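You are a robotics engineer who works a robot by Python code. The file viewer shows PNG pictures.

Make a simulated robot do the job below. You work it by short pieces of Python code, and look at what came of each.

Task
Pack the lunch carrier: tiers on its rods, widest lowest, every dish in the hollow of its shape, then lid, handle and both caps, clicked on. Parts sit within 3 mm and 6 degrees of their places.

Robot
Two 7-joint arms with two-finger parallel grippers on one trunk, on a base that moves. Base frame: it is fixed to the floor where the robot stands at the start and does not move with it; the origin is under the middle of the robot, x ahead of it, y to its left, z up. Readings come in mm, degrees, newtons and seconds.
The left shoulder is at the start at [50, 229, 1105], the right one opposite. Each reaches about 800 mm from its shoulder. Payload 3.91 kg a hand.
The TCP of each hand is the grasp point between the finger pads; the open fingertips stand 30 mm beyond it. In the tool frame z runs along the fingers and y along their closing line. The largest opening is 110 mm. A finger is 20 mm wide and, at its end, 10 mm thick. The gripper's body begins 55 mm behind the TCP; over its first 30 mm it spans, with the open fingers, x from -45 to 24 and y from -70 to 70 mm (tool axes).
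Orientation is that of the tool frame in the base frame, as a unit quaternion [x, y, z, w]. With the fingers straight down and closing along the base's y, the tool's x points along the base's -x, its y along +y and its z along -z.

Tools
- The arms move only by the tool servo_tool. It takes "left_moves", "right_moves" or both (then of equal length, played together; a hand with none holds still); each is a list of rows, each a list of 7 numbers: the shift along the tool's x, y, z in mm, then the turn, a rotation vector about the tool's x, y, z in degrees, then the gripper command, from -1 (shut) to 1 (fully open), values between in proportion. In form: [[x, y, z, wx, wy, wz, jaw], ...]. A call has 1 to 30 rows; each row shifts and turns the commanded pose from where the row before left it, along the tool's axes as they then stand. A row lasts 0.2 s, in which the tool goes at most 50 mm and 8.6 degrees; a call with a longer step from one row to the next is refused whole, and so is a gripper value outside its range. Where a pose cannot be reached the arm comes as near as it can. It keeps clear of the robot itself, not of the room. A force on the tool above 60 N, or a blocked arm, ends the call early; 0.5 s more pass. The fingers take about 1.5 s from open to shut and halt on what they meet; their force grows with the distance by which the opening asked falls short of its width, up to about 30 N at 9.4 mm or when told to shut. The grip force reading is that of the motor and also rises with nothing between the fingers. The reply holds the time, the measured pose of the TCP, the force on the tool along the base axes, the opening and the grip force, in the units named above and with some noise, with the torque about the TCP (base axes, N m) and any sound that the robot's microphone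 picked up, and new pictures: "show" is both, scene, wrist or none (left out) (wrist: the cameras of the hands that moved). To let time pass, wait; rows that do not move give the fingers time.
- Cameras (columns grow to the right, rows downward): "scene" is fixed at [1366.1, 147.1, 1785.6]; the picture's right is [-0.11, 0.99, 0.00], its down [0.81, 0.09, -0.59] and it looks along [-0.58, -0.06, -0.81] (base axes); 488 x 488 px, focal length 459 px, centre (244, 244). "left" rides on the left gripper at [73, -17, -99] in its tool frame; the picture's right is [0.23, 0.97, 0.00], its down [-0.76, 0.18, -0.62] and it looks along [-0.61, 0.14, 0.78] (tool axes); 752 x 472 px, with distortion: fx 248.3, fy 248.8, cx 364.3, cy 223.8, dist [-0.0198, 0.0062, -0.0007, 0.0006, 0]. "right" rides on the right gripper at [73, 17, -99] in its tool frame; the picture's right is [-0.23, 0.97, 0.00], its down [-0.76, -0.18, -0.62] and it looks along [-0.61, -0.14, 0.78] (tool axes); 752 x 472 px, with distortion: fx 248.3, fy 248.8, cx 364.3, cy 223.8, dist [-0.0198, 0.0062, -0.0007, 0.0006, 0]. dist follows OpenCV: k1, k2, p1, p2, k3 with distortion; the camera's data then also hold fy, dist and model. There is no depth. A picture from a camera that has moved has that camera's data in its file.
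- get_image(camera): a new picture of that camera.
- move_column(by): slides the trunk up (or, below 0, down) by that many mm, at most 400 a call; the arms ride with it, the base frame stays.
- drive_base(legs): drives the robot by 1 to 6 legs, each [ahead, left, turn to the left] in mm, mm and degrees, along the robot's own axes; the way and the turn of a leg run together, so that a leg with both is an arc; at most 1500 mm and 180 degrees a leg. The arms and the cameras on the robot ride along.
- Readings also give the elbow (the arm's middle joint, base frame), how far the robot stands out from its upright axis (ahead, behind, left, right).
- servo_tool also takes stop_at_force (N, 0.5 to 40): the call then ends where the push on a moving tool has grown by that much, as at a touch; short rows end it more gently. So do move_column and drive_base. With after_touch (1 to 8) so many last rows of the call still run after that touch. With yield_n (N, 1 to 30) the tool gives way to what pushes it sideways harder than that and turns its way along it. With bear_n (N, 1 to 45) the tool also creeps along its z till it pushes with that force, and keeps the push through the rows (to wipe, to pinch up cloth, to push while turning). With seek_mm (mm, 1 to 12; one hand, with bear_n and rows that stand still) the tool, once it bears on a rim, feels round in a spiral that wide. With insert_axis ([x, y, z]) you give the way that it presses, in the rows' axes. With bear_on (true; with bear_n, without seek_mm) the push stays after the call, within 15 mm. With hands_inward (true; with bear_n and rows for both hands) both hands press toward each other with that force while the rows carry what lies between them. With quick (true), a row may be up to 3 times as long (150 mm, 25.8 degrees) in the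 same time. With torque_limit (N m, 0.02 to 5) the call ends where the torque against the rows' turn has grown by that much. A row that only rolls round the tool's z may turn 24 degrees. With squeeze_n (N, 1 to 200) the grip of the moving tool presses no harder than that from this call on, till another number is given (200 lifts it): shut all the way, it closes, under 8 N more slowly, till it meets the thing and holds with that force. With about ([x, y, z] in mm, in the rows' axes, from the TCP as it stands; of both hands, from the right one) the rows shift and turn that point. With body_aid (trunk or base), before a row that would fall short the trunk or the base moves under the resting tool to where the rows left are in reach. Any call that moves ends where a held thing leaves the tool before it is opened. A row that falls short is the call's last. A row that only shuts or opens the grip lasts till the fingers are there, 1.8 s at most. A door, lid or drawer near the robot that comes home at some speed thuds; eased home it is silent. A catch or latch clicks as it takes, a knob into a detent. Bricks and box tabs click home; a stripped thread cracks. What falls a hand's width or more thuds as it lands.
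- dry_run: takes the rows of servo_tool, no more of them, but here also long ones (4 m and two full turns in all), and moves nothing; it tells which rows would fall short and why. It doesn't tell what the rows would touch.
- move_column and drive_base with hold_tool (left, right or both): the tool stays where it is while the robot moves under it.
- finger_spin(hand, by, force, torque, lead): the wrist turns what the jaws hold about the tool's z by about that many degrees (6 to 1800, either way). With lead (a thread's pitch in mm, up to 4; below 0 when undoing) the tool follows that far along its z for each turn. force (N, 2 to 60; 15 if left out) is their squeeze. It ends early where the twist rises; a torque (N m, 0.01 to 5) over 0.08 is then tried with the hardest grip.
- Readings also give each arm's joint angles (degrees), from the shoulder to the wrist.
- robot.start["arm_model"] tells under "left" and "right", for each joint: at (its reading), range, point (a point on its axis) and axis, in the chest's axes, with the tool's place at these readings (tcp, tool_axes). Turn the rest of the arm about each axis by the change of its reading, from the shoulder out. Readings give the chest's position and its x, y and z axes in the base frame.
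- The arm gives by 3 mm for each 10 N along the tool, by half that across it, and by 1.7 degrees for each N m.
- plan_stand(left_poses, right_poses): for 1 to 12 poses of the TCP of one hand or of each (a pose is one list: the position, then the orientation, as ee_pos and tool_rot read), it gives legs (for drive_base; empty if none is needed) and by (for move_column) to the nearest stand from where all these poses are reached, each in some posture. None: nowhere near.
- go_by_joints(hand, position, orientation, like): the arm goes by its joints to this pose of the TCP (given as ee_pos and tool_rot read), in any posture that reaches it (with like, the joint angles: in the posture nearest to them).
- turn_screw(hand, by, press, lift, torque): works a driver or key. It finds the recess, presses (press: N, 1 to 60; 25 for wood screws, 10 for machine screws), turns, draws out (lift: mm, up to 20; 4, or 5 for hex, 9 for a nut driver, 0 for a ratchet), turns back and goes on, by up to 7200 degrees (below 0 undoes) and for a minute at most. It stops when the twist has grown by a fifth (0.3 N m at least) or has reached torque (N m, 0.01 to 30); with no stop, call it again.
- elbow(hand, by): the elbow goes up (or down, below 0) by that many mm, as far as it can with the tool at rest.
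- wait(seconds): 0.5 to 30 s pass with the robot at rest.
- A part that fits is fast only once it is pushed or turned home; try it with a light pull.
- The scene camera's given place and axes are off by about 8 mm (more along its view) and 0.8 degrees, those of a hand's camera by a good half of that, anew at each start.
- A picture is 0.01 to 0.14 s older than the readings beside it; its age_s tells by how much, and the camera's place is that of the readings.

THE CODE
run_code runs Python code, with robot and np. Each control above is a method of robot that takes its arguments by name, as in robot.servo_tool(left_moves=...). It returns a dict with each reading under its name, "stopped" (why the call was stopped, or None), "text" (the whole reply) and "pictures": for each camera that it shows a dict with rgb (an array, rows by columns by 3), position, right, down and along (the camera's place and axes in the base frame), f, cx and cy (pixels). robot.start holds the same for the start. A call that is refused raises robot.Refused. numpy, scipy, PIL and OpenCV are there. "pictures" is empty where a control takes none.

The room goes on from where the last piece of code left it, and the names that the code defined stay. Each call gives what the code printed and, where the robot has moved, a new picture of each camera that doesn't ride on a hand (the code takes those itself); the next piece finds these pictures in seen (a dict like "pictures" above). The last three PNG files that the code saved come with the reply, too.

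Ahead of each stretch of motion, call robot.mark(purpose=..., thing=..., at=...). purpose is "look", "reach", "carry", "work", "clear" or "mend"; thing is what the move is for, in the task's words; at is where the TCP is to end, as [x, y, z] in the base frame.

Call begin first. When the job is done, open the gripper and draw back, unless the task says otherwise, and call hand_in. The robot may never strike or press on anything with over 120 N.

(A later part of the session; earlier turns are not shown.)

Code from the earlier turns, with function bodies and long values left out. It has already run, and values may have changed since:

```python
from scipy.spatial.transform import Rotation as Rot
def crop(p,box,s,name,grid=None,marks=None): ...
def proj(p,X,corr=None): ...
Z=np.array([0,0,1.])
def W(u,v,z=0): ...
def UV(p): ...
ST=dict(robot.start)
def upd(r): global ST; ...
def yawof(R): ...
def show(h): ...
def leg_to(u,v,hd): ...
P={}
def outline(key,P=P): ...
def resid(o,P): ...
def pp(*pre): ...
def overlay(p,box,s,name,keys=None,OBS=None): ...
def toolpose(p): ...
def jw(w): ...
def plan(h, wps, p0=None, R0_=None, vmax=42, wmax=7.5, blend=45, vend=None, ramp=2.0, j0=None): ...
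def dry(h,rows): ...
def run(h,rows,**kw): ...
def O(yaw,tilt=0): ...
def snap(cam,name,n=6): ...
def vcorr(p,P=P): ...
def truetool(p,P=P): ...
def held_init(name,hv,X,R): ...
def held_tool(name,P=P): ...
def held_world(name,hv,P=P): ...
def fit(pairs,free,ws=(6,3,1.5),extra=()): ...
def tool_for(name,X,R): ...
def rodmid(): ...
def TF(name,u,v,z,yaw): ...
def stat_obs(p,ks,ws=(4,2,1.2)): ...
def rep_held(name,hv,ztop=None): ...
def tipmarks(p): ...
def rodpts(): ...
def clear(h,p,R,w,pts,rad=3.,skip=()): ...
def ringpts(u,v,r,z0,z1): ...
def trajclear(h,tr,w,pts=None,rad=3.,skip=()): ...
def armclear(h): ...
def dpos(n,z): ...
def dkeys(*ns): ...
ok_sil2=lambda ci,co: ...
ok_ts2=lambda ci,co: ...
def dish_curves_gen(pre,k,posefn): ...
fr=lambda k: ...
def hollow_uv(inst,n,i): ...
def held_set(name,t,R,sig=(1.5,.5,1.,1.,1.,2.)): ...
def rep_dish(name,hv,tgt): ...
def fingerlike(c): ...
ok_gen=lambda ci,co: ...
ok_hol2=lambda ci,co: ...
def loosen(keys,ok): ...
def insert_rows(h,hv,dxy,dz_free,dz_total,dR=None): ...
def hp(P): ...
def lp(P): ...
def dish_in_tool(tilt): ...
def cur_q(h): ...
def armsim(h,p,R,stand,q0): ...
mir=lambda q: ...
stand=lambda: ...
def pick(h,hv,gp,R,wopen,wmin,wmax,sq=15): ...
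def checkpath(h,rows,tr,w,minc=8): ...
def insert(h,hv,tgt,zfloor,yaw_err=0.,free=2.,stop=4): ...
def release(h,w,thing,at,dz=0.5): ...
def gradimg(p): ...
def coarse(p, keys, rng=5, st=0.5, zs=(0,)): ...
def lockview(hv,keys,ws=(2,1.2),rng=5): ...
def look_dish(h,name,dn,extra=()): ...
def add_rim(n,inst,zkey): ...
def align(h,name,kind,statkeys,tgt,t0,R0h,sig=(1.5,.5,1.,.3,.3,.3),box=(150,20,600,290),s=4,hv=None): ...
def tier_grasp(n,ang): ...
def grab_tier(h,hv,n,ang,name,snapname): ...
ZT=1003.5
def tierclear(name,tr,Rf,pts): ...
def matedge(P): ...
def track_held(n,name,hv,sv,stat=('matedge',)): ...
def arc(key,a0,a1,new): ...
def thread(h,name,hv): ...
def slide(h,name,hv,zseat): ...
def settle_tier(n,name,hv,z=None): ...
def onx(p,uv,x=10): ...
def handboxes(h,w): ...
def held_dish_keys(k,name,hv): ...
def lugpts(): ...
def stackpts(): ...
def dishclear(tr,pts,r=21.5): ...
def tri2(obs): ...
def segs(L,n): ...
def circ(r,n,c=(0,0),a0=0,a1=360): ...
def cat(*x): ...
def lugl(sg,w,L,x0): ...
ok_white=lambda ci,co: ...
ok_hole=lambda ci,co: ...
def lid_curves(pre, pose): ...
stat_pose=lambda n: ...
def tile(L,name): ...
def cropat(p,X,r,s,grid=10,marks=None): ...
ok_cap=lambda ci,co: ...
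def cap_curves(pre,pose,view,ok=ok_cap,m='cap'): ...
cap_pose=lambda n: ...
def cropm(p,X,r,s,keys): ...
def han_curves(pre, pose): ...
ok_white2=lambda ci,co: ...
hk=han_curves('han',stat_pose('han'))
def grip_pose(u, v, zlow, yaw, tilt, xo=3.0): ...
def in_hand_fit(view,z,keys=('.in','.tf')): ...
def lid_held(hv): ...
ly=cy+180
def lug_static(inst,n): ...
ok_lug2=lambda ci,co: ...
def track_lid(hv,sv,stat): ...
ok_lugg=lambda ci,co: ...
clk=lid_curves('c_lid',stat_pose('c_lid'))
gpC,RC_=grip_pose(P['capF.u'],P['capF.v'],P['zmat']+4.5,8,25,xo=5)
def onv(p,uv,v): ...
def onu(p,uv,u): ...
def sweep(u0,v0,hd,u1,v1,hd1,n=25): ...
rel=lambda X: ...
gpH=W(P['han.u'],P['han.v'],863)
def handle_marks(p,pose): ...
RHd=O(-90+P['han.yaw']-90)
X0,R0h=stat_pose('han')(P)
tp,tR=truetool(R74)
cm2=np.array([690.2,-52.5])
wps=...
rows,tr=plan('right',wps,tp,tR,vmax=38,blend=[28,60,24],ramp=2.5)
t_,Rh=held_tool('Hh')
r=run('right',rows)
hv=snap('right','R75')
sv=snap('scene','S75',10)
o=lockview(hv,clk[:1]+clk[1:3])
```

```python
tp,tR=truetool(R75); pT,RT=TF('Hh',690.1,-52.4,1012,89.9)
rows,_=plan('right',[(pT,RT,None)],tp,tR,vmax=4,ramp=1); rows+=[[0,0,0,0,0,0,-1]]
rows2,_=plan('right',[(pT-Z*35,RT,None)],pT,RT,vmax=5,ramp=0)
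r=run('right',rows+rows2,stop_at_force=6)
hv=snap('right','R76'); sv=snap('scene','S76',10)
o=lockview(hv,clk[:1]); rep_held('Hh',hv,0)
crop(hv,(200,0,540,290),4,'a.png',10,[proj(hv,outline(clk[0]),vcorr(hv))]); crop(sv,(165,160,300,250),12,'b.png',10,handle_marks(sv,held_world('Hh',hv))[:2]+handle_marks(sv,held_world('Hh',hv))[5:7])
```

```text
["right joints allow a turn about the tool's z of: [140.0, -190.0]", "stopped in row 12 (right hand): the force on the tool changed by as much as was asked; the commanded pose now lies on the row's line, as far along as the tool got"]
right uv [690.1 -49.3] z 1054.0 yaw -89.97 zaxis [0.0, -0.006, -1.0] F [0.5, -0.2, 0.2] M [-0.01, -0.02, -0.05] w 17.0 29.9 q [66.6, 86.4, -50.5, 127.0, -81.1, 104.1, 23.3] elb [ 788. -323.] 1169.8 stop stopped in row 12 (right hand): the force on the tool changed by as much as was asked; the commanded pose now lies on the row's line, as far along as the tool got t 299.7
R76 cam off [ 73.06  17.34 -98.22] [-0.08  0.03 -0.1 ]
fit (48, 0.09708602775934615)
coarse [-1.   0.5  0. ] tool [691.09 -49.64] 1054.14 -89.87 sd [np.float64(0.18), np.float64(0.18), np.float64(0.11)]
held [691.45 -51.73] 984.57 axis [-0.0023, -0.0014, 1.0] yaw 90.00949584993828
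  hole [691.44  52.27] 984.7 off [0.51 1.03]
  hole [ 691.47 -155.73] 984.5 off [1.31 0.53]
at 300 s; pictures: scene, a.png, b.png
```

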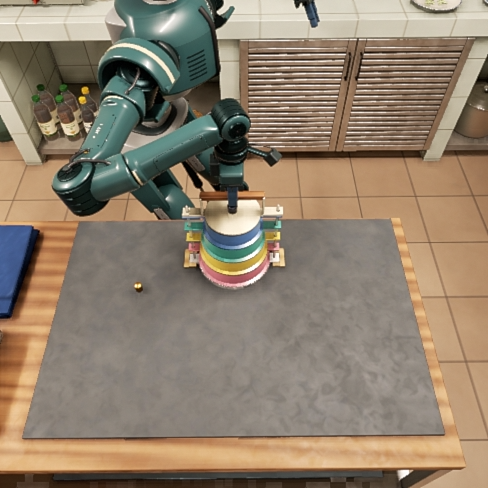

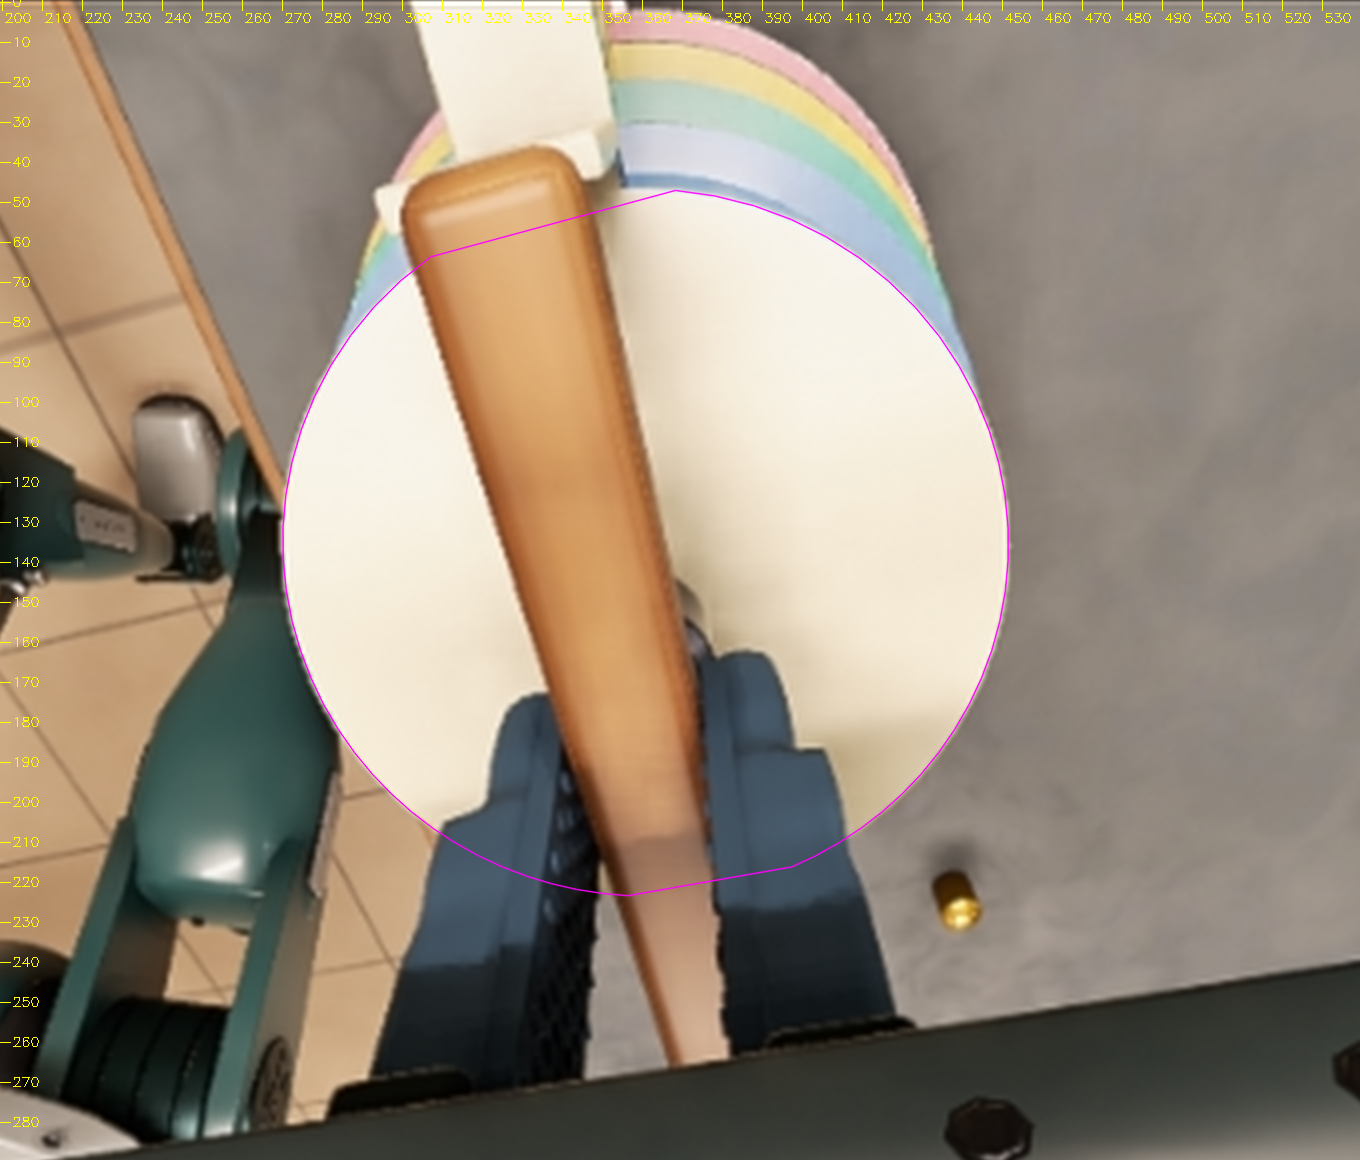

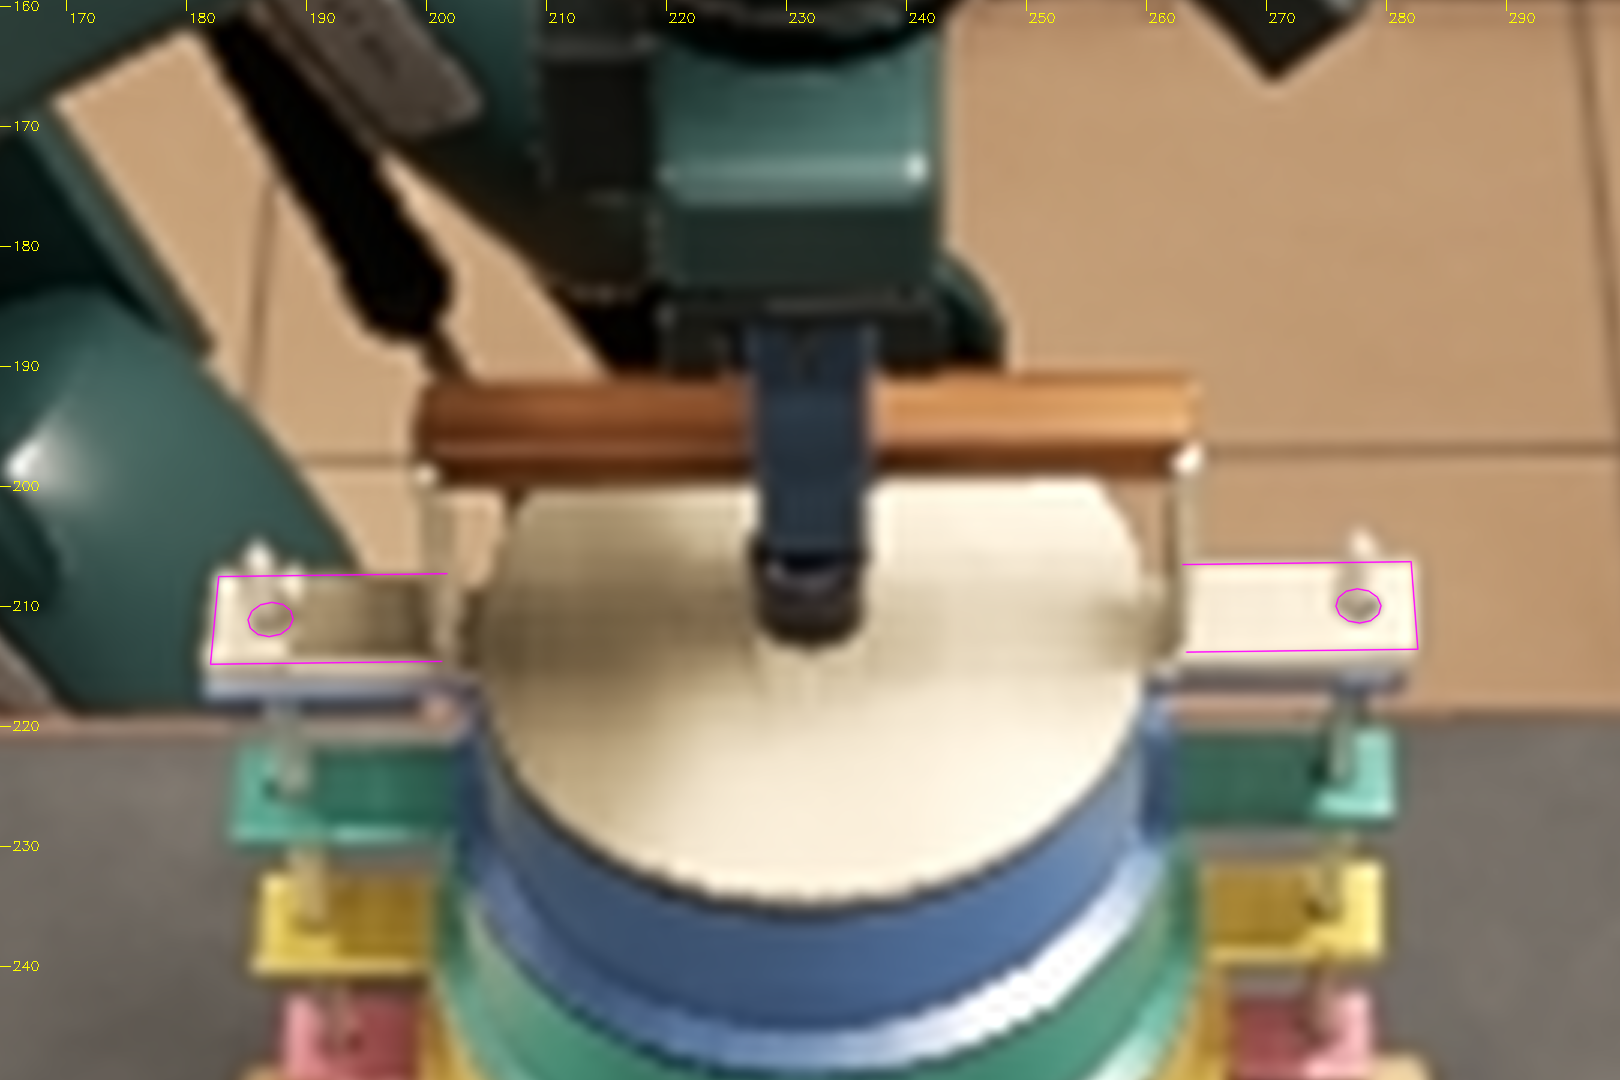

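```python
def handlepts():
    c=cm2; L=[W(c[0]+a,c[1]+b,z) for a in (-8.5,8.5) for b in np.arange(-72,73,4.) for z in (1026,1034,1043)]
    L+=[W(c[0]+a,c[1]+s*b,z) for s in (1,-1) for a in np.linspace(-11,11,7) for b in (68,72.5) for z in np.arange(982,1039,3.)]
    return np.array(L)
HP=handlepts()
gpN,RN=grip_pose(P['capN.u'],P['capN.v'],P['zmat']+5,-45,0,xo=0)
sN,RsN=grip_pose(690.1,-156.0,982+5,0,0,xo=0)
q=armsim('right',gpN,RN,stand(),cur_q('right')); q=armsim('right',sN+Z*45,RsN,stand(),q); q=armsim('right',sN,RsN,stand(),q); print(clear('right',sN,RsN,25,HP,0),clear('right',sN,RsN,17,HP,0))
p1,R1_=truetool(R76); p1=p1-Z*1.5; pre=gpN+Z*42
rows,tr=plan('right',[(p1+Z*40,None,34,25),(W(770,-150,1096),O(-75),34),(W(782,-285,1010),RN,34),(pre+Z*25,RN,34),(pre,RN,34,24)],p1,R1_,vmax=46,blend=[18,45,50,10],j0=jw(34))
checkpath('right',rows,tr,34); c=trajclear('right',tr[2:],34,np.r_[HP,stackpts()],0); print(c)
rowsB,trB=plan('right',[(gpN,RN,30),(gpN+Z*200,RN,30),(sN+Z*50,RsN,30),(sN,RsN,30)],pre,RN,vmax=140,wmax=25,blend=0,ramp=0); print(dry('right',rows+rowsB))
```

```text
[  51.  120. -106.  120.  -99.   37.  -61.] 0.0 elb [ 711. -459.] 1255.0 clr [231, 125] d 338.0
[ 65. 116. -51. 140. -71.  92. -81.] 0.0 elb [ 721. -455.] 1235.0 clr [228, 210] d 249.0
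[ 62. 117. -60. 142. -79.  83. -80.] 0.0 elb [ 721. -454.] 1238.0 clr [228, 165] d 238.0
(4.0, 'f+') (8.0, 'f+')
14 every row is in reach (64.2, 'cam', [781.0, -290.0], 932)
arm clr [163, 133] [  85.  134. -113.  124. -103.   66.  -70.]
(20.2, 't-', [706.0, -69.0], 1093)
every row is in reach
at 300 s; pictures: scene
```

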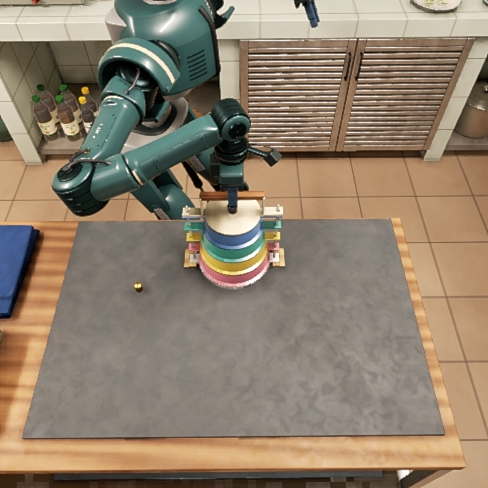

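```python
stC=(240,-165,22,1177)
pL,RLs=grip_pose(690.1,51.2,982+2.5,0,25,xo=5)
q=armsim('left',pL,RLs,stC,np.array([95,20,-95,90,90,-80,30.])); print(clear('left',pL,RLs,25,HP,0))
q=armsim('right',gpN,RN,stC,np.array([85,60,-105,100,-100,70,-70.])); q=armsim('right',sN,RsN,stC,q)
release('right',34,'handle',p1+Z*52,1.5)
rows,tr=plan('right',[(p1+Z*52,None,34)],p1,R1_,vmax=28); r=run('right',rows)
sv=snap('scene','S77',10)
robot.mark(purpose='reach',thing='near cap',at=gpN.tolist())
r=upd(robot.drive_base(legs=[leg_to(238,-165,22)])); print(r['stopped'],[l for l in r['text'].split('\n') if not l.startswith(('left_','right_'))]); show('right'); show('left'); print(stand())
sv=snap('scene','S78',12); crop(sv,(165,170,300,260),12,'b.png',10)
```

```text
[ 94.  27. -93. 105.  72. -74.  59.] 0.0 elb [417. 288.] 1198.0 clr [356, 167] d 401.0
(4.2, 'f-')
[  80.   57. -106.   94.  -98.   66.  -73.] 0.0 elb [ 633. -523.] 1139.0 clr [318, 125] d 444.0
[ 99.  44. -96. 111. -83.  88. -91.] 0.0 elb [ 665. -456.] 1214.0 clr [299, 165] d 378.0
["right joints allow a turn about the tool's z of: [140.0, -190.0]"]
right uv [689.3 -50.5] z 1052.1 yaw -89.88 zaxis [0.002, -0.007, -1.0] F [0.3, 0.1, 0.2] M [-0.01, -0.01, 0.0] w 34.3 0.0 q [66.4, 86.5, -50.7, 127.1, -81.3, 103.7, 23.2] elb [ 788. -323.] 1169.8 stop None t 300.2
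["right joints allow a turn about the tool's z of: [140.0, -190.0]"]
right uv [689.4 -51.1] z 1105.6 yaw -89.88 zaxis [-0.002, -0.006, -1.0] F [-0.3, 0.7, -0.1] M [0.01, -0.04, 0.03] w 34.3 0.1 q [72.4, 82.3, -45.2, 123.7, -75.9, 114.1, 25.6] elb [ 790. -304.] 1170.5 stop None t 301.5
None ['t: 304.1', 'trunk travel left (down, up): [-393.0, 110.0]', 'robot x, y, heading: [254.9, -135.7, 29.4]', 'stands out: [419.0, 295.0, 596.0, 600.0]', 'chest position: [254.7, -132.8, 1172.4]', 'chest axes: [[0.8688, 0.4951, -0.0002], [-0.4951, 0.8688, -0.0002], [0.0001, 0.0003, 1.0]]']
right uv [ 668.  -374.9] z 1104.9 yaw -139.56 zaxis [-0.005, -0.004, -1.0] F [-0.2, -0.2, 1.2] M [-0.02, -0.01, 0.0] w 34.3 0.0 q [72.3, 82.3, -45.3, 123.7, -75.9, 114.0, 25.5] elb [ 538. -615.] 1167.0 stop None t 304.1
left uv [387.  332.8] z 1063.5 yaw 23.01 zaxis [0.364, 0.217, -0.906] F [0.7, 0.2, 0.2] M [0.0, 0.02, -0.01] w 16.8 30.0 q [94.8, 105.1, -79.1, 135.3, 87.0, -80.3, 31.3] elb [ 23. 326.] 1171.2 stop None t 304.1
(np.float64(236.3326684682965), np.float64(-163.26297747699638), np.float64(22.57736583509149), 1172.4)
at 304 s; pictures: scene, b.png
```

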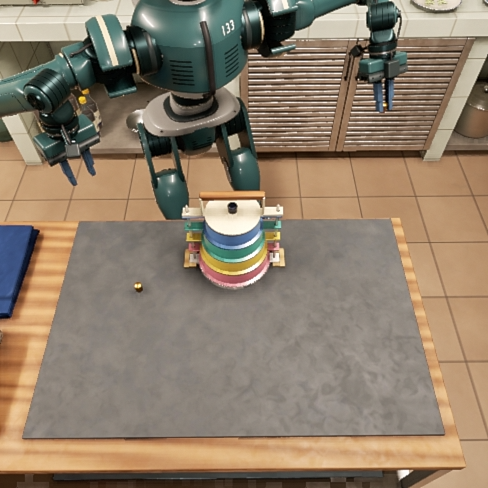

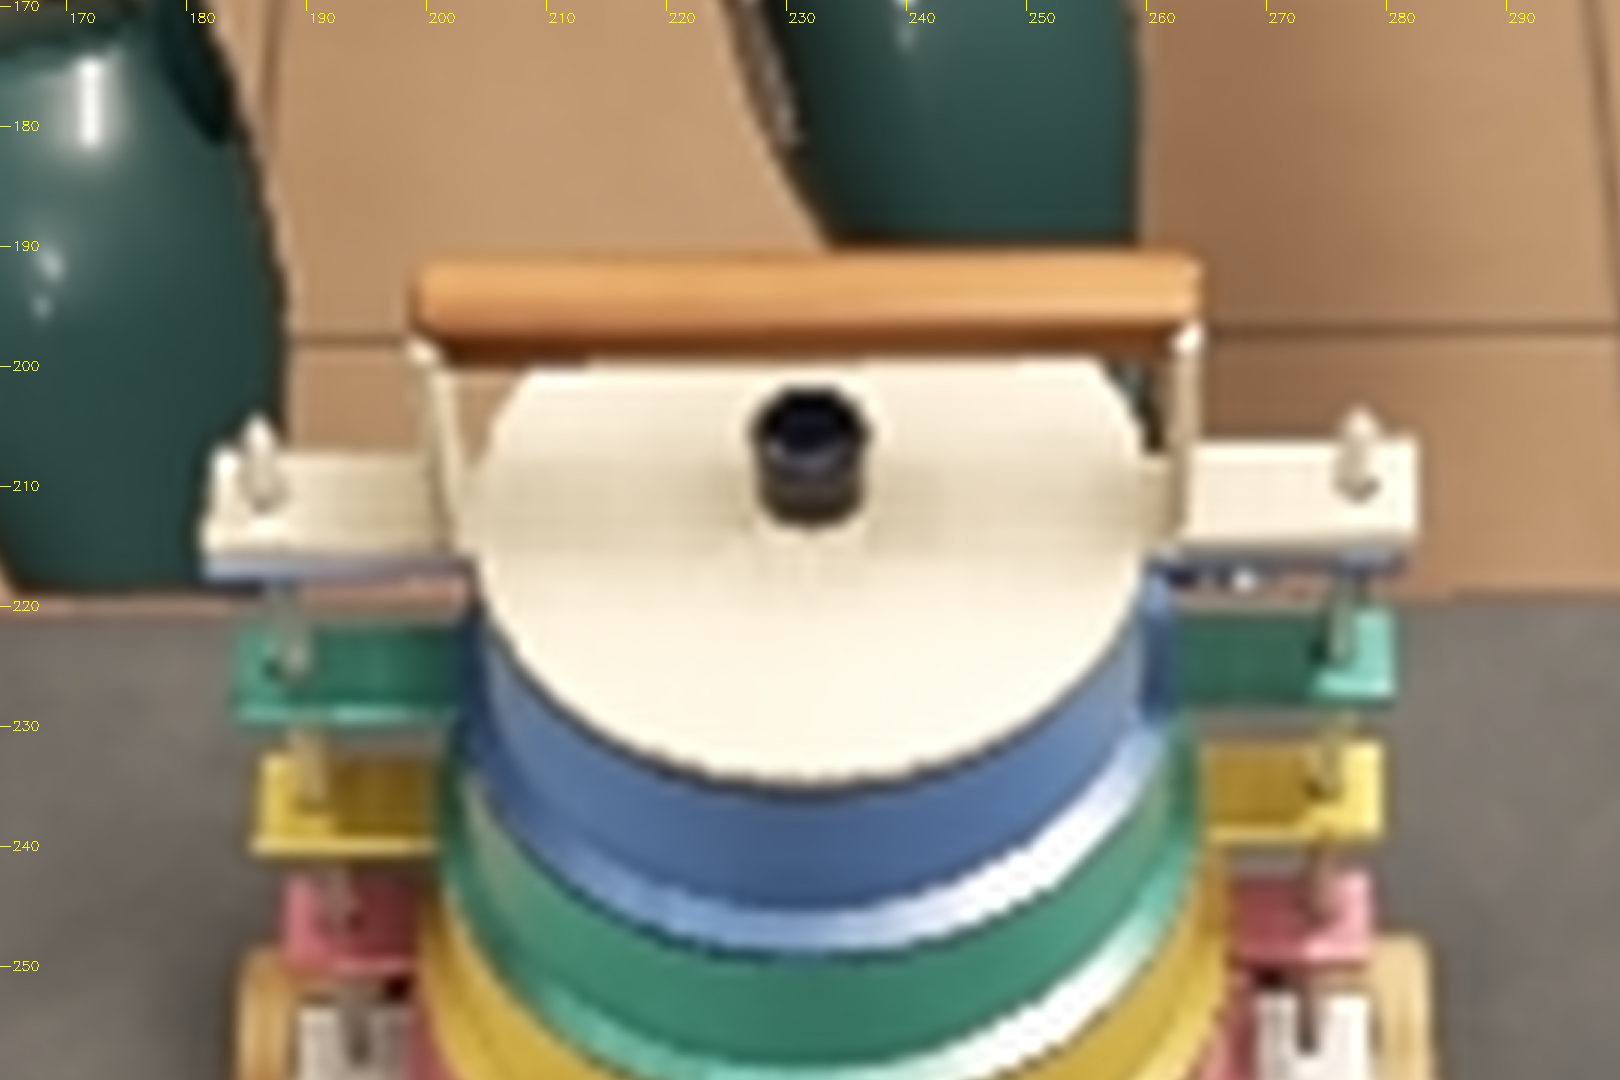

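```python
gpN,RN=grip_pose(P['capN.u'],P['capN.v'],P['zmat']+5.5,-60,0,xo=0); pre=gpN+Z*40
rows,tr=plan('right',[(W(772,-300,935),RN,34),(pre+Z*22,RN,34),(pre,RN,34,24)],vmax=46,blend=[40,10])
checkpath('right',rows,tr,34); c=trajclear('right',tr,34,np.r_[HP,stackpts()],0); print(c); assert c[0]>15
robot.mark(purpose='reach',thing='near cap',at=gpN.tolist())
r=run('right',rows)
hv=snap('right','R79'); kN=cap_curves('capN',cap_pose('capN'),hv); o=lockview(hv,kN); print([(x['key'][-4:],len(x['idx']),float((resid(x,P).mean()*.35).round(2))) for x in o]); overlay(hv,(310,90,420,200),9,'a.png',kN,o)
# left cap in hand
lv=snap('left','L79')
t0=RC_.T@(W(P['capF.u'],P['capF.v'],P['zmat'])-(gpC-Z*2.2)); held_set('HcL',t0,RC_.T,(2,.3,1.,.3,2.,.01)); print(t0)
kL=cap_curves('HcL',lambda P:held_world('HcL',lv,P),lv); loosen(kL,lambda ci,co:(ci[:,0]>1.25*ci[:,2]+3)&(np.abs(ci-co).max(1)>15)&(~fingerlike(co)))
kL71=cap_curves('HcL',lambda P:held_world('HcL',L71,P),L71)
o=fit([(L71,kL71)],lambda k:k.startswith('HcL.'),(3,2,1.2)); print(held_tool('HcL')[0],[round(P[f'HcL.q{i}'],2) for i in range(6)],[(x['key'][-4:],len(x['idx']),float((resid(x,P).mean()*.35).round(2))) for x in o])
tile([crop(v_,(335,150,400,225),11,None,5,[proj(L71,outline(k),vcorr(L71)) for k in kL71[:2]]) for v_ in (L71,lv)],'b.png')
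```

```text
15 every row is in reach (68.5, 'cam', [780.0, -292.0], 870)
arm clr [318, 133] [  54.   59.  -64.   98. -108.   87.  -62.]
(55.7, 'cam', [779.0, -293.0], 888)
["right joints allow a turn about the tool's z of: [240.0, -110.0]"]
right uv [ 779.1 -291.2] z 864.1 yaw -59.82 zaxis [0.002, -0.001, -1.0] F [0.5, 1.1, -0.1] M [0.0, 0.03, -0.01] w 34.3 0.1 q [52.7, 58.4, -62.2, 98.1, -109.2, 87.6, -62.3] elb [ 602. -536.] 1073.9 stop None t 307.6
R79 cam off [ 74.83  16.46 -97.52] [0.02 0.06 0.03]
fit (33, 0.22726302163900788)
coarse [-0.5 -1.5 -1. ] tool [ 779.63 -289.83] 864.31 -59.85 sd [np.float64(0.17), np.float64(0.23), np.float64(0.61)]
[('.bot', 10, 0.0), ('9.sh', 10, 0.05), ('side', 13, 0.15)]
L79 cam off [ 74.61 -16.89 -98.64] [-0.04 -0.2  -0.12]
[ 6.87  0.   34.  ]
fit (21, 0.470352420378561)
[ 8.8  -0.16 32.94] [1.93, -0.16, -1.06, -0.05, -1.59, 0.0] [('.bot', 12, -0.08), ('1.sh', 4, -0.94), ('side', 5, 0.29)]
at 308 s; pictures: scene, a.png, b.png
```

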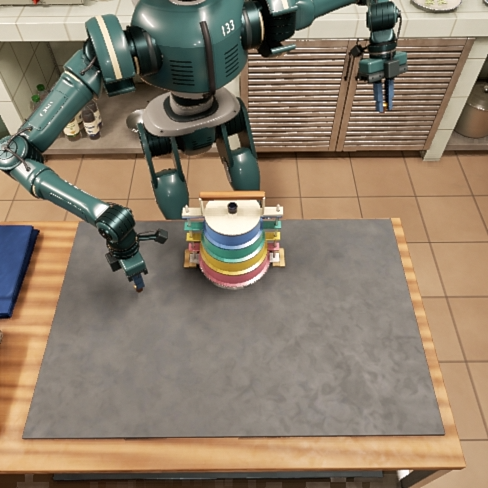

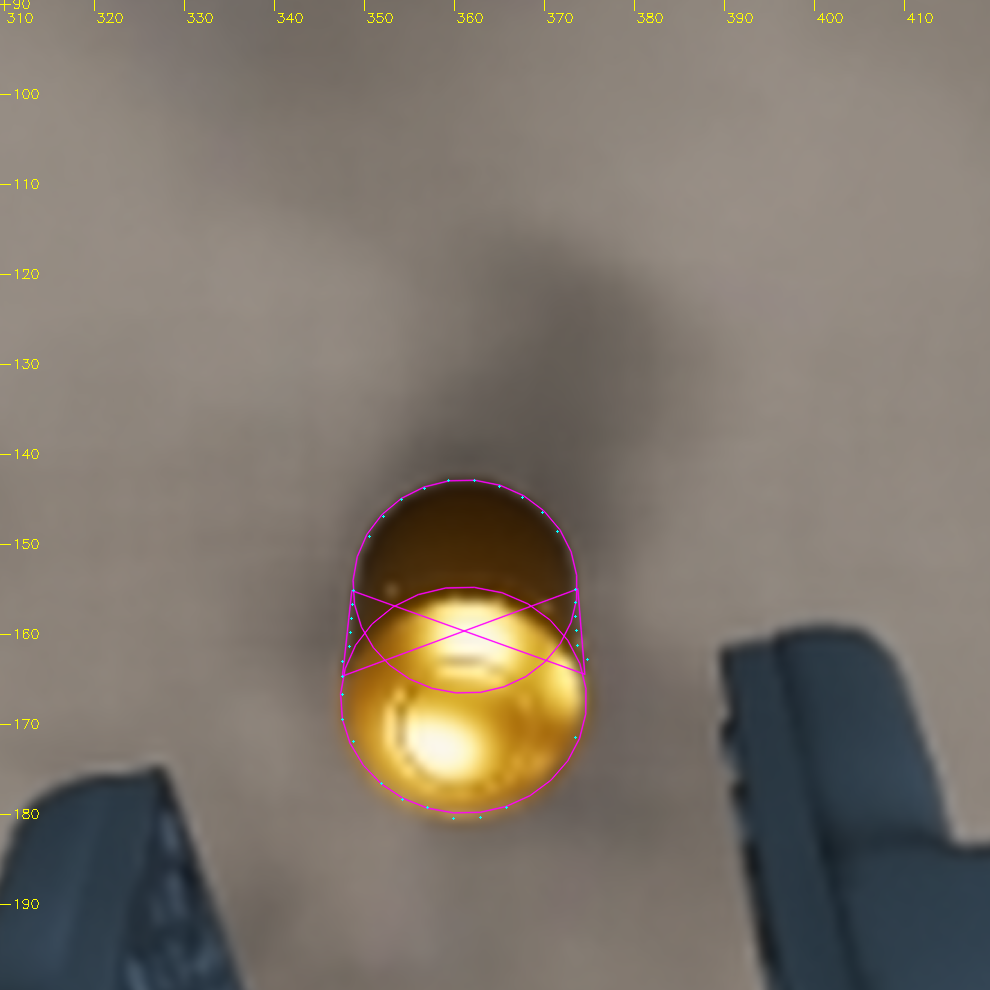

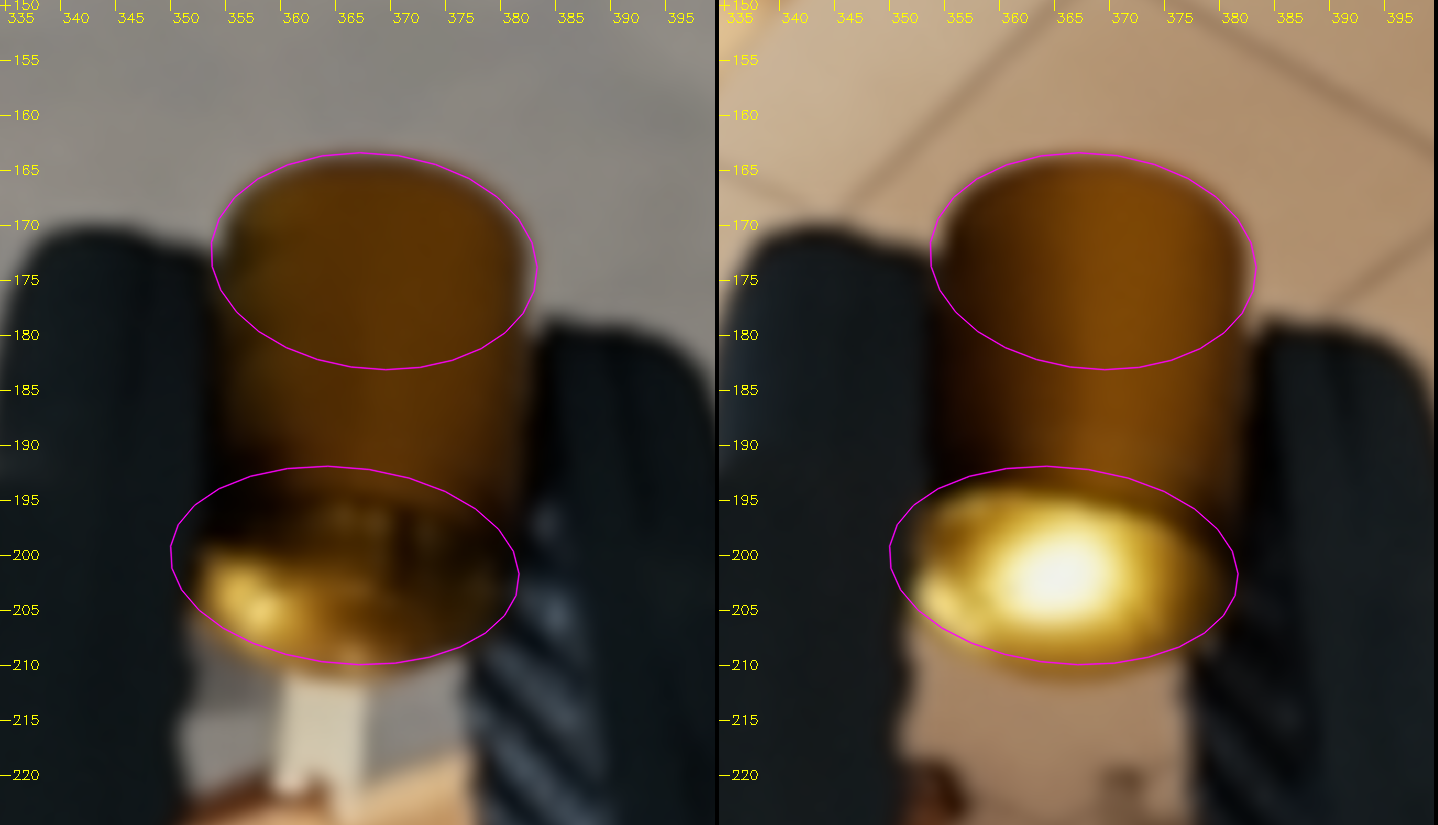

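```python
tp,tR=truetool(R79)
rows,tr=plan('right',[(gpN+Z*22,RN,29),(gpN,RN,29)],tp,tR,vmax=15,blend=6)
r=run('right',rows+[[0,0,0,0,0,0,-1],[0,0,0,0,0,0,-1]],squeeze_n=200); assert not r['stopped'] and 15<ST['right_grip_width']<21
hv=snap('right','R80'); zg_=0.5*(toolpose(hv)[0][2]+hv['ee'][2])+(truetool(R79)[0][2]-0.5*(toolpose(R79)[0][2]+R79['ee'][2])); print('grip z',zg_,toolpose(hv)[0][2],hv['ee'][2])
tRg=toolpose(hv)[1]; held_set('HcR',[0,0,zg_-P['zmat']],tRg.T,(2,.3,.5,.3,.3,.01))
kR=cap_curves('HcR',lambda P:held_world('HcR',R80,P),hv); o=fit([(hv,kR)],lambda k:k.startswith('HcR.'),(3,2,1.2)); print(held_tool('HcR')[0],[(x['key'][-4:],len(x['idx']),float((resid(x,P).mean()*.35).round(2))) for x in o])
overlay(hv,(320,140,400,230),9,'c.png',kR[:2],o)
def cap_tool(name,u,v,z,yaw,tilt):
    # tool pose that puts the cap's bottom centre at (u,v,z), its axis upright
    t,Rh=held_tool(name); R=O(yaw,tilt); a=R@Rh[:,2]; ax=np.cross(a,Z); R=Rot.from_rotvec(ax).as_matrix()@R; return W(u,v,z)-R@t,R
tp,tR=toolpose(hv); tgt,Rt=cap_tool('HcR',690.1,-157.5,ZT+9,0,0)
wps=[(tp+Z*55,None,None,22),(W(760,-265,1010),O(-25),None),(tgt+Z*26+W(3,-6),Rt,None,40),(tgt,Rt,None,14)]
rows,tr=plan('right',wps,tp,tR,vmax=42,blend=[22,50,18]); checkpath('right',rows,tr,17,minc=5); c=trajclear('right',tr,17,np.r_[HP,lugpts()],0); print(c); assert c[0]>9
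robot.mark(purpose='carry',thing='near cap',at=(tgt-Z*30).tolist())
r=run('right',rows)
hv=snap('right','R81'); sv=snap('scene','S81',12)
crop(hv,(200,0,620,290),4.4,'a.png',10); crop(sv,(165,180,215,230),22,'b.png',5)
```

```text
["right joints allow a turn about the tool's z of: [270.0, -110.0]"]
right uv [ 778.8 -295.8] z 825.2 yaw -59.82 zaxis [0.002, -0.001, -1.0] F [0.6, -0.3, 0.1] M [-0.01, 0.03, 0.01] w 16.6 29.5 q [49.4, 57.1, -63.8, 94.5, -111.7, 82.6, -63.8] elb [ 599. -532.] 1058.6 stop None t 309.5
R80 cam off [ 73.99  19.72 -97.12] [-0.06 -0.01  0.09]
grip z 825.2384920490396 823.3115674624904 825.2
fit (15, 0.211378914401932)
[ 1.54  0.09 35.78] [('.bot', 8, -0.07), ('0.sh', 7, -0.14)]
15 every row is in reach (13.0, 't+', 'end')
arm clr [247, 127] [ 76.  40. -60. 110. -94. 113. -91.]
(10.5, 'f+', 'end')
["right joints allow a turn about the tool's z of: [260.0, -80.0]"]
right uv [ 692.2 -159.7] z 1049.2 yaw -0.1 zaxis [-0.002, -0.0, -1.0] F [0.2, -0.3, 0.1] M [0.02, 0.01, 0.01] w 16.6 30.0 q [89.5, 44.2, -77.1, 109.8, -85.8, 101.9, -91.3] elb [ 666. -451.] 1173.4 stop None t 312.8
R81 cam off [ 73.78  19.42 -97.25] [-0.    0.04  0.08]
at 313 s; pictures: scene, c.png, a.png, b.png
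```

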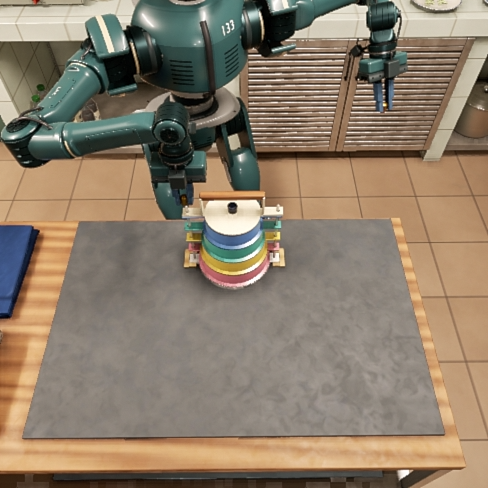

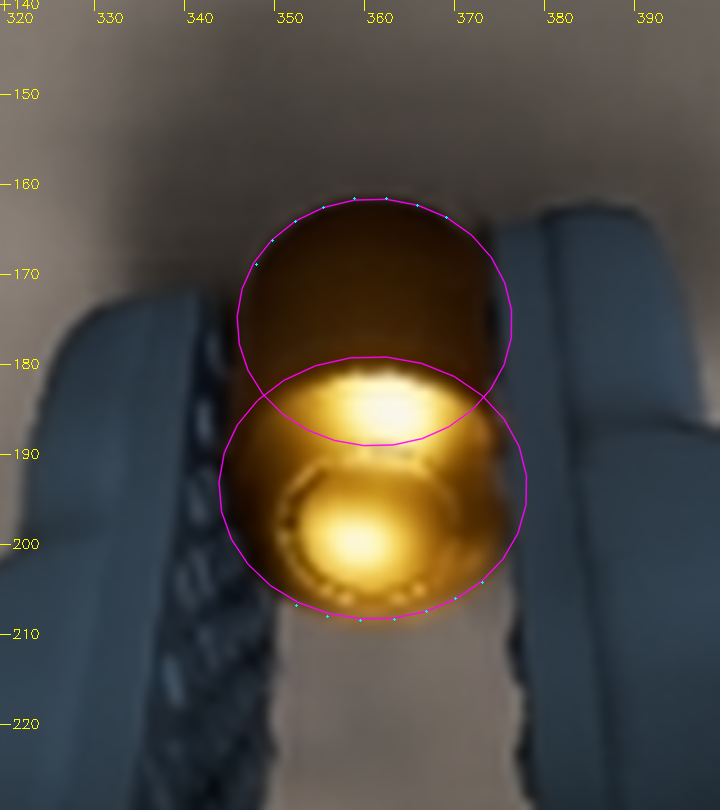

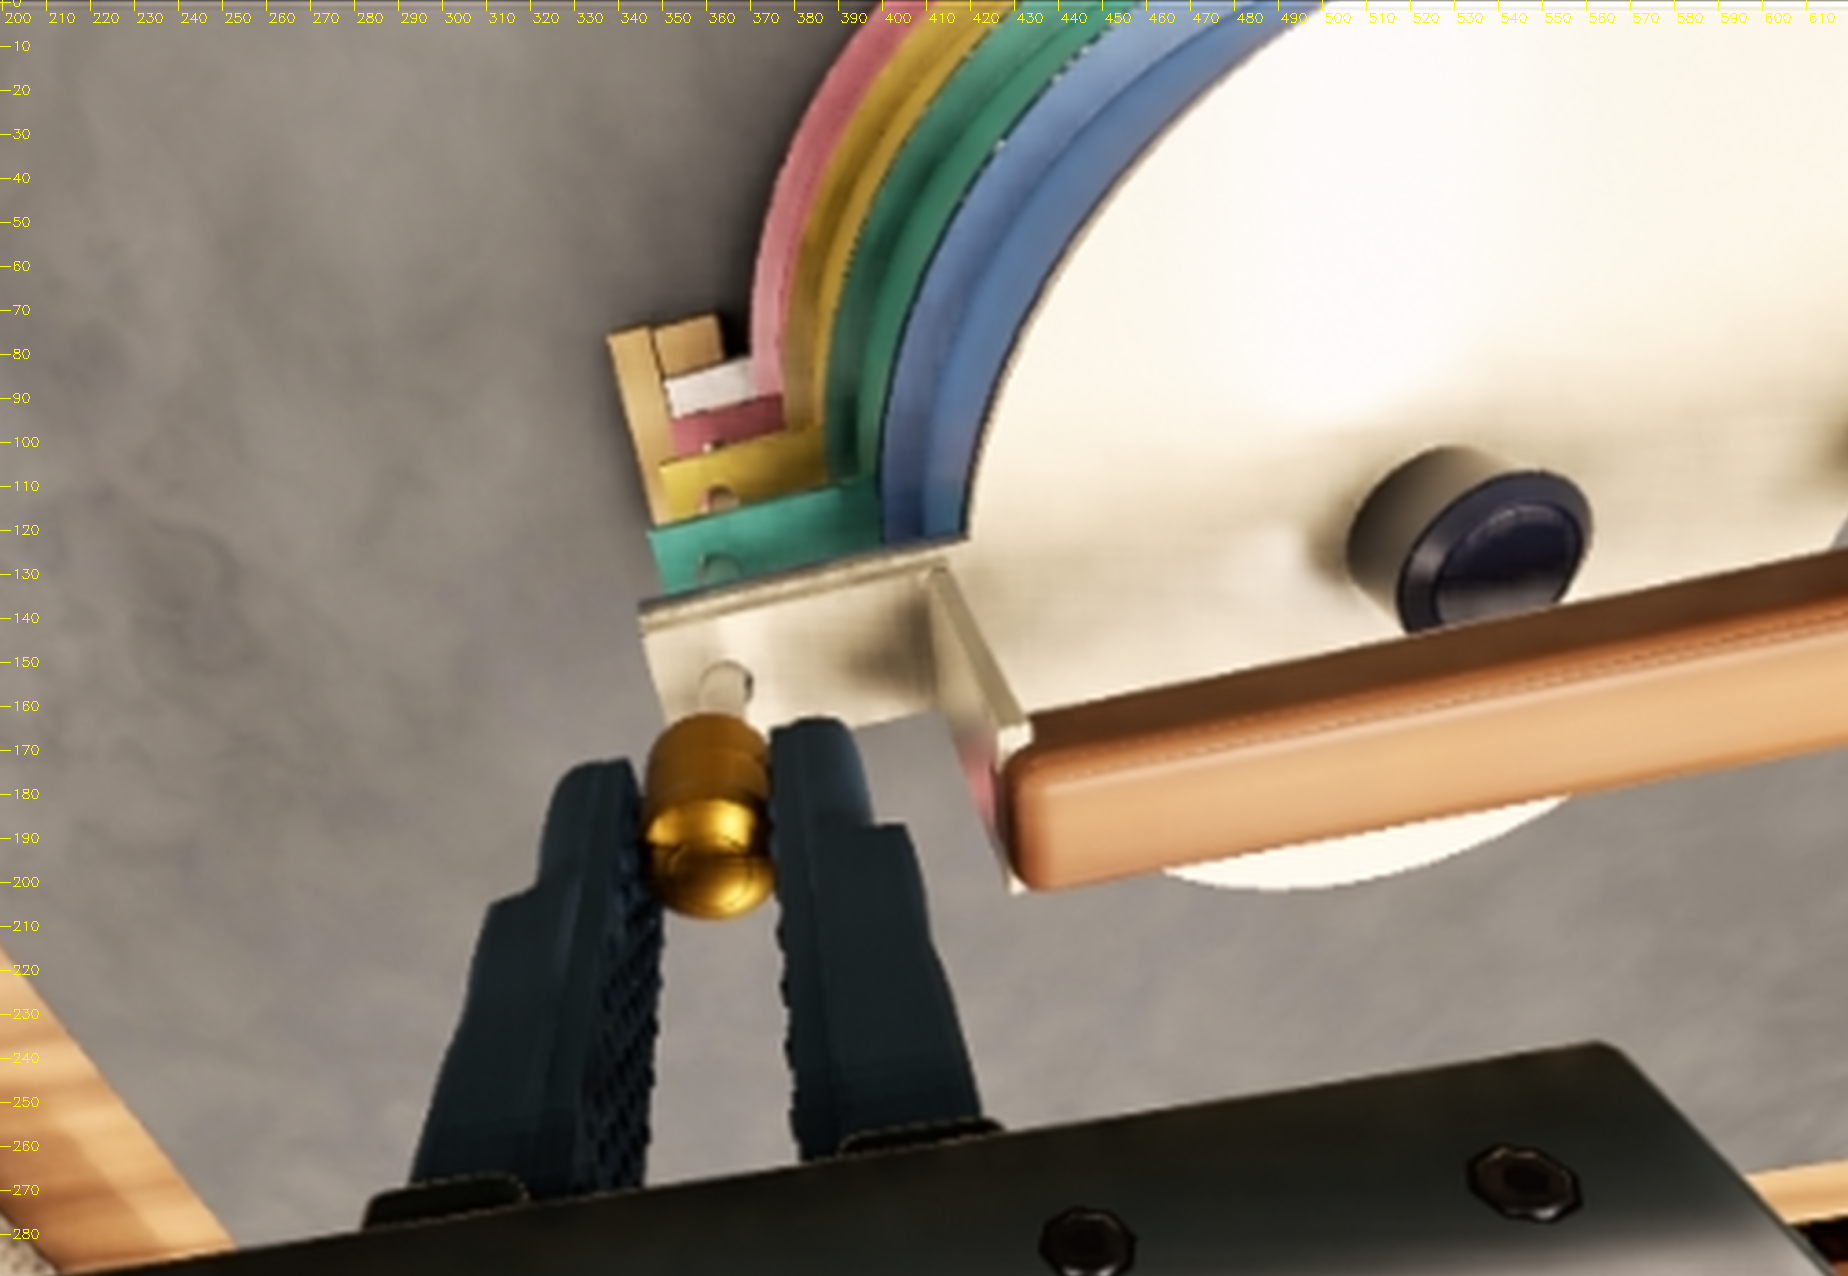

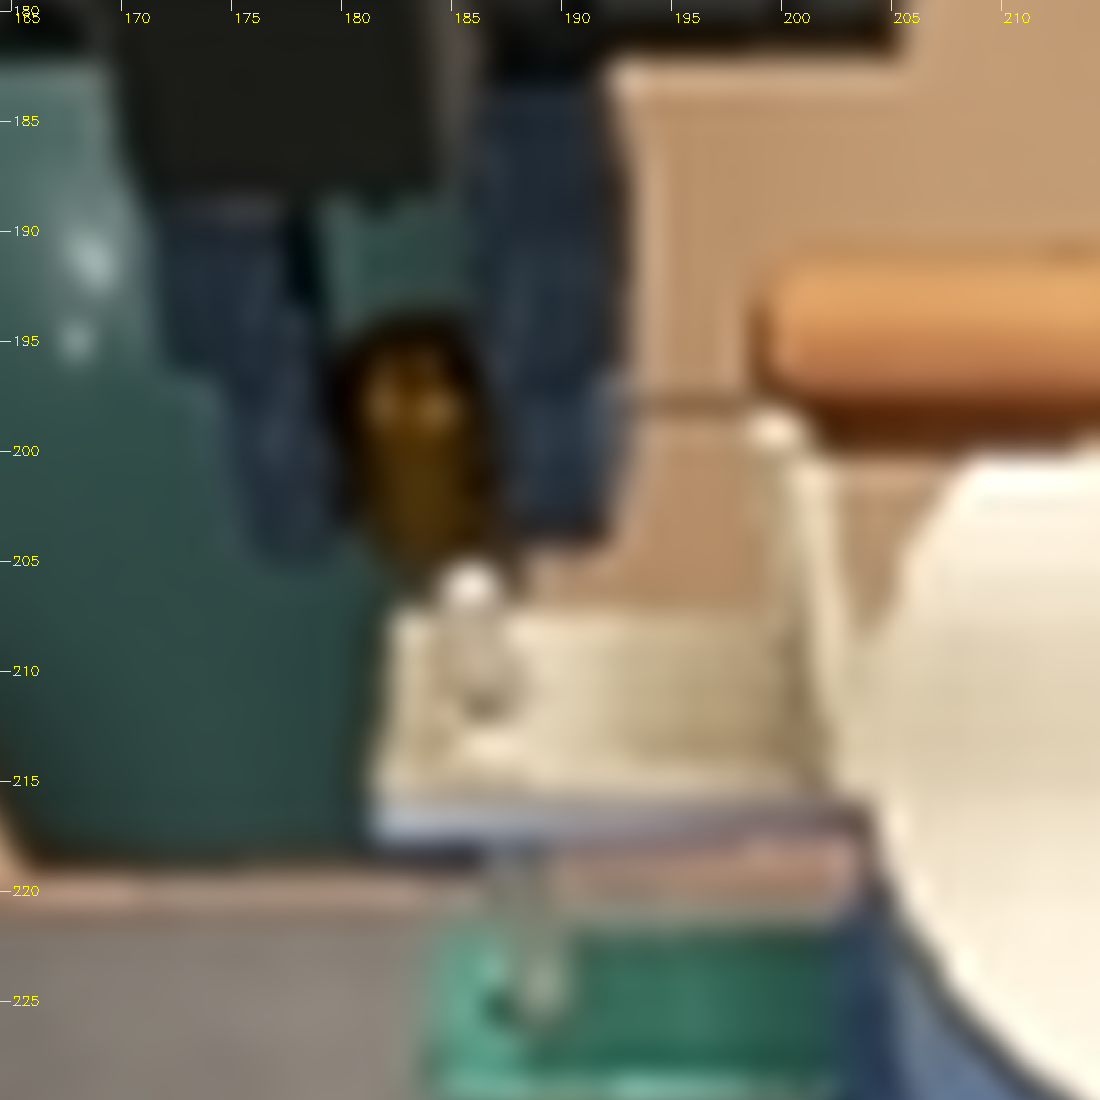

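```python
o=lockview(R81,clk[:1]); 
kR=cap_curves('HcR',lambda P:held_world('HcR',R81,P),R81); loosen(kR,lambda ci,co:(ci[:,0]>1.6*ci[:,2]+3)&(co[:,0]<1.45*co[:,2]+6)&(~fingerlike(co)))
o2=fit([(R81,kR)],lambda k:k.startswith('HcR.'),(2,1.2)); rep_dish('HcR',R81,np.array([690.1,-156.0]))
def rodmarks(p,u,v):
    c=vcorr(p); a=np.linspace(0,6.283,25)
    return [proj(p,np.array([W(u+r*np.cos(x),v+r*np.sin(x),z) for x in a]),c) for r,z in ((3.25,982),(3.25,994),(3.25,931.6),(3.25,887.5))]
crop(R81,(335,100,400,215),11,'a.png',5,rodmarks(R81,690.1,-156.0)+[proj(R81,outline(kR[0]),vcorr(R81))])
crop(R81,(335,100,400,215),11,'b.png',5)
X,R=held_world('HcR',R81); print(proj(S81,X),proj(S81,X+Z*23),proj(S81,W(690.1,-156,ZT)))
```

```text
fit (28, 0.19297663159110545)
coarse [ 0. -2.  1.] tool [ 692.26 -157.46] 1048.42 -0.18 sd [np.float64(0.18), np.float64(0.21), np.float64(0.17)]
fit (20, 0.5274984656901879)
in hand [ 1.65  0.26 35.52] [-0.02, 0.2, 0.0] dish [ 690.51 -157.19] 1012.91 axis [0.008, 0.003, 1.0] yaw 52.63 off [ 0.41 -1.19] tool [ 692.26 -157.46] 1048.42
[185.07 202.58] [183.92 195.65] [186.07 205.2 ]
at 313 s; pictures: a.png, b.png
```

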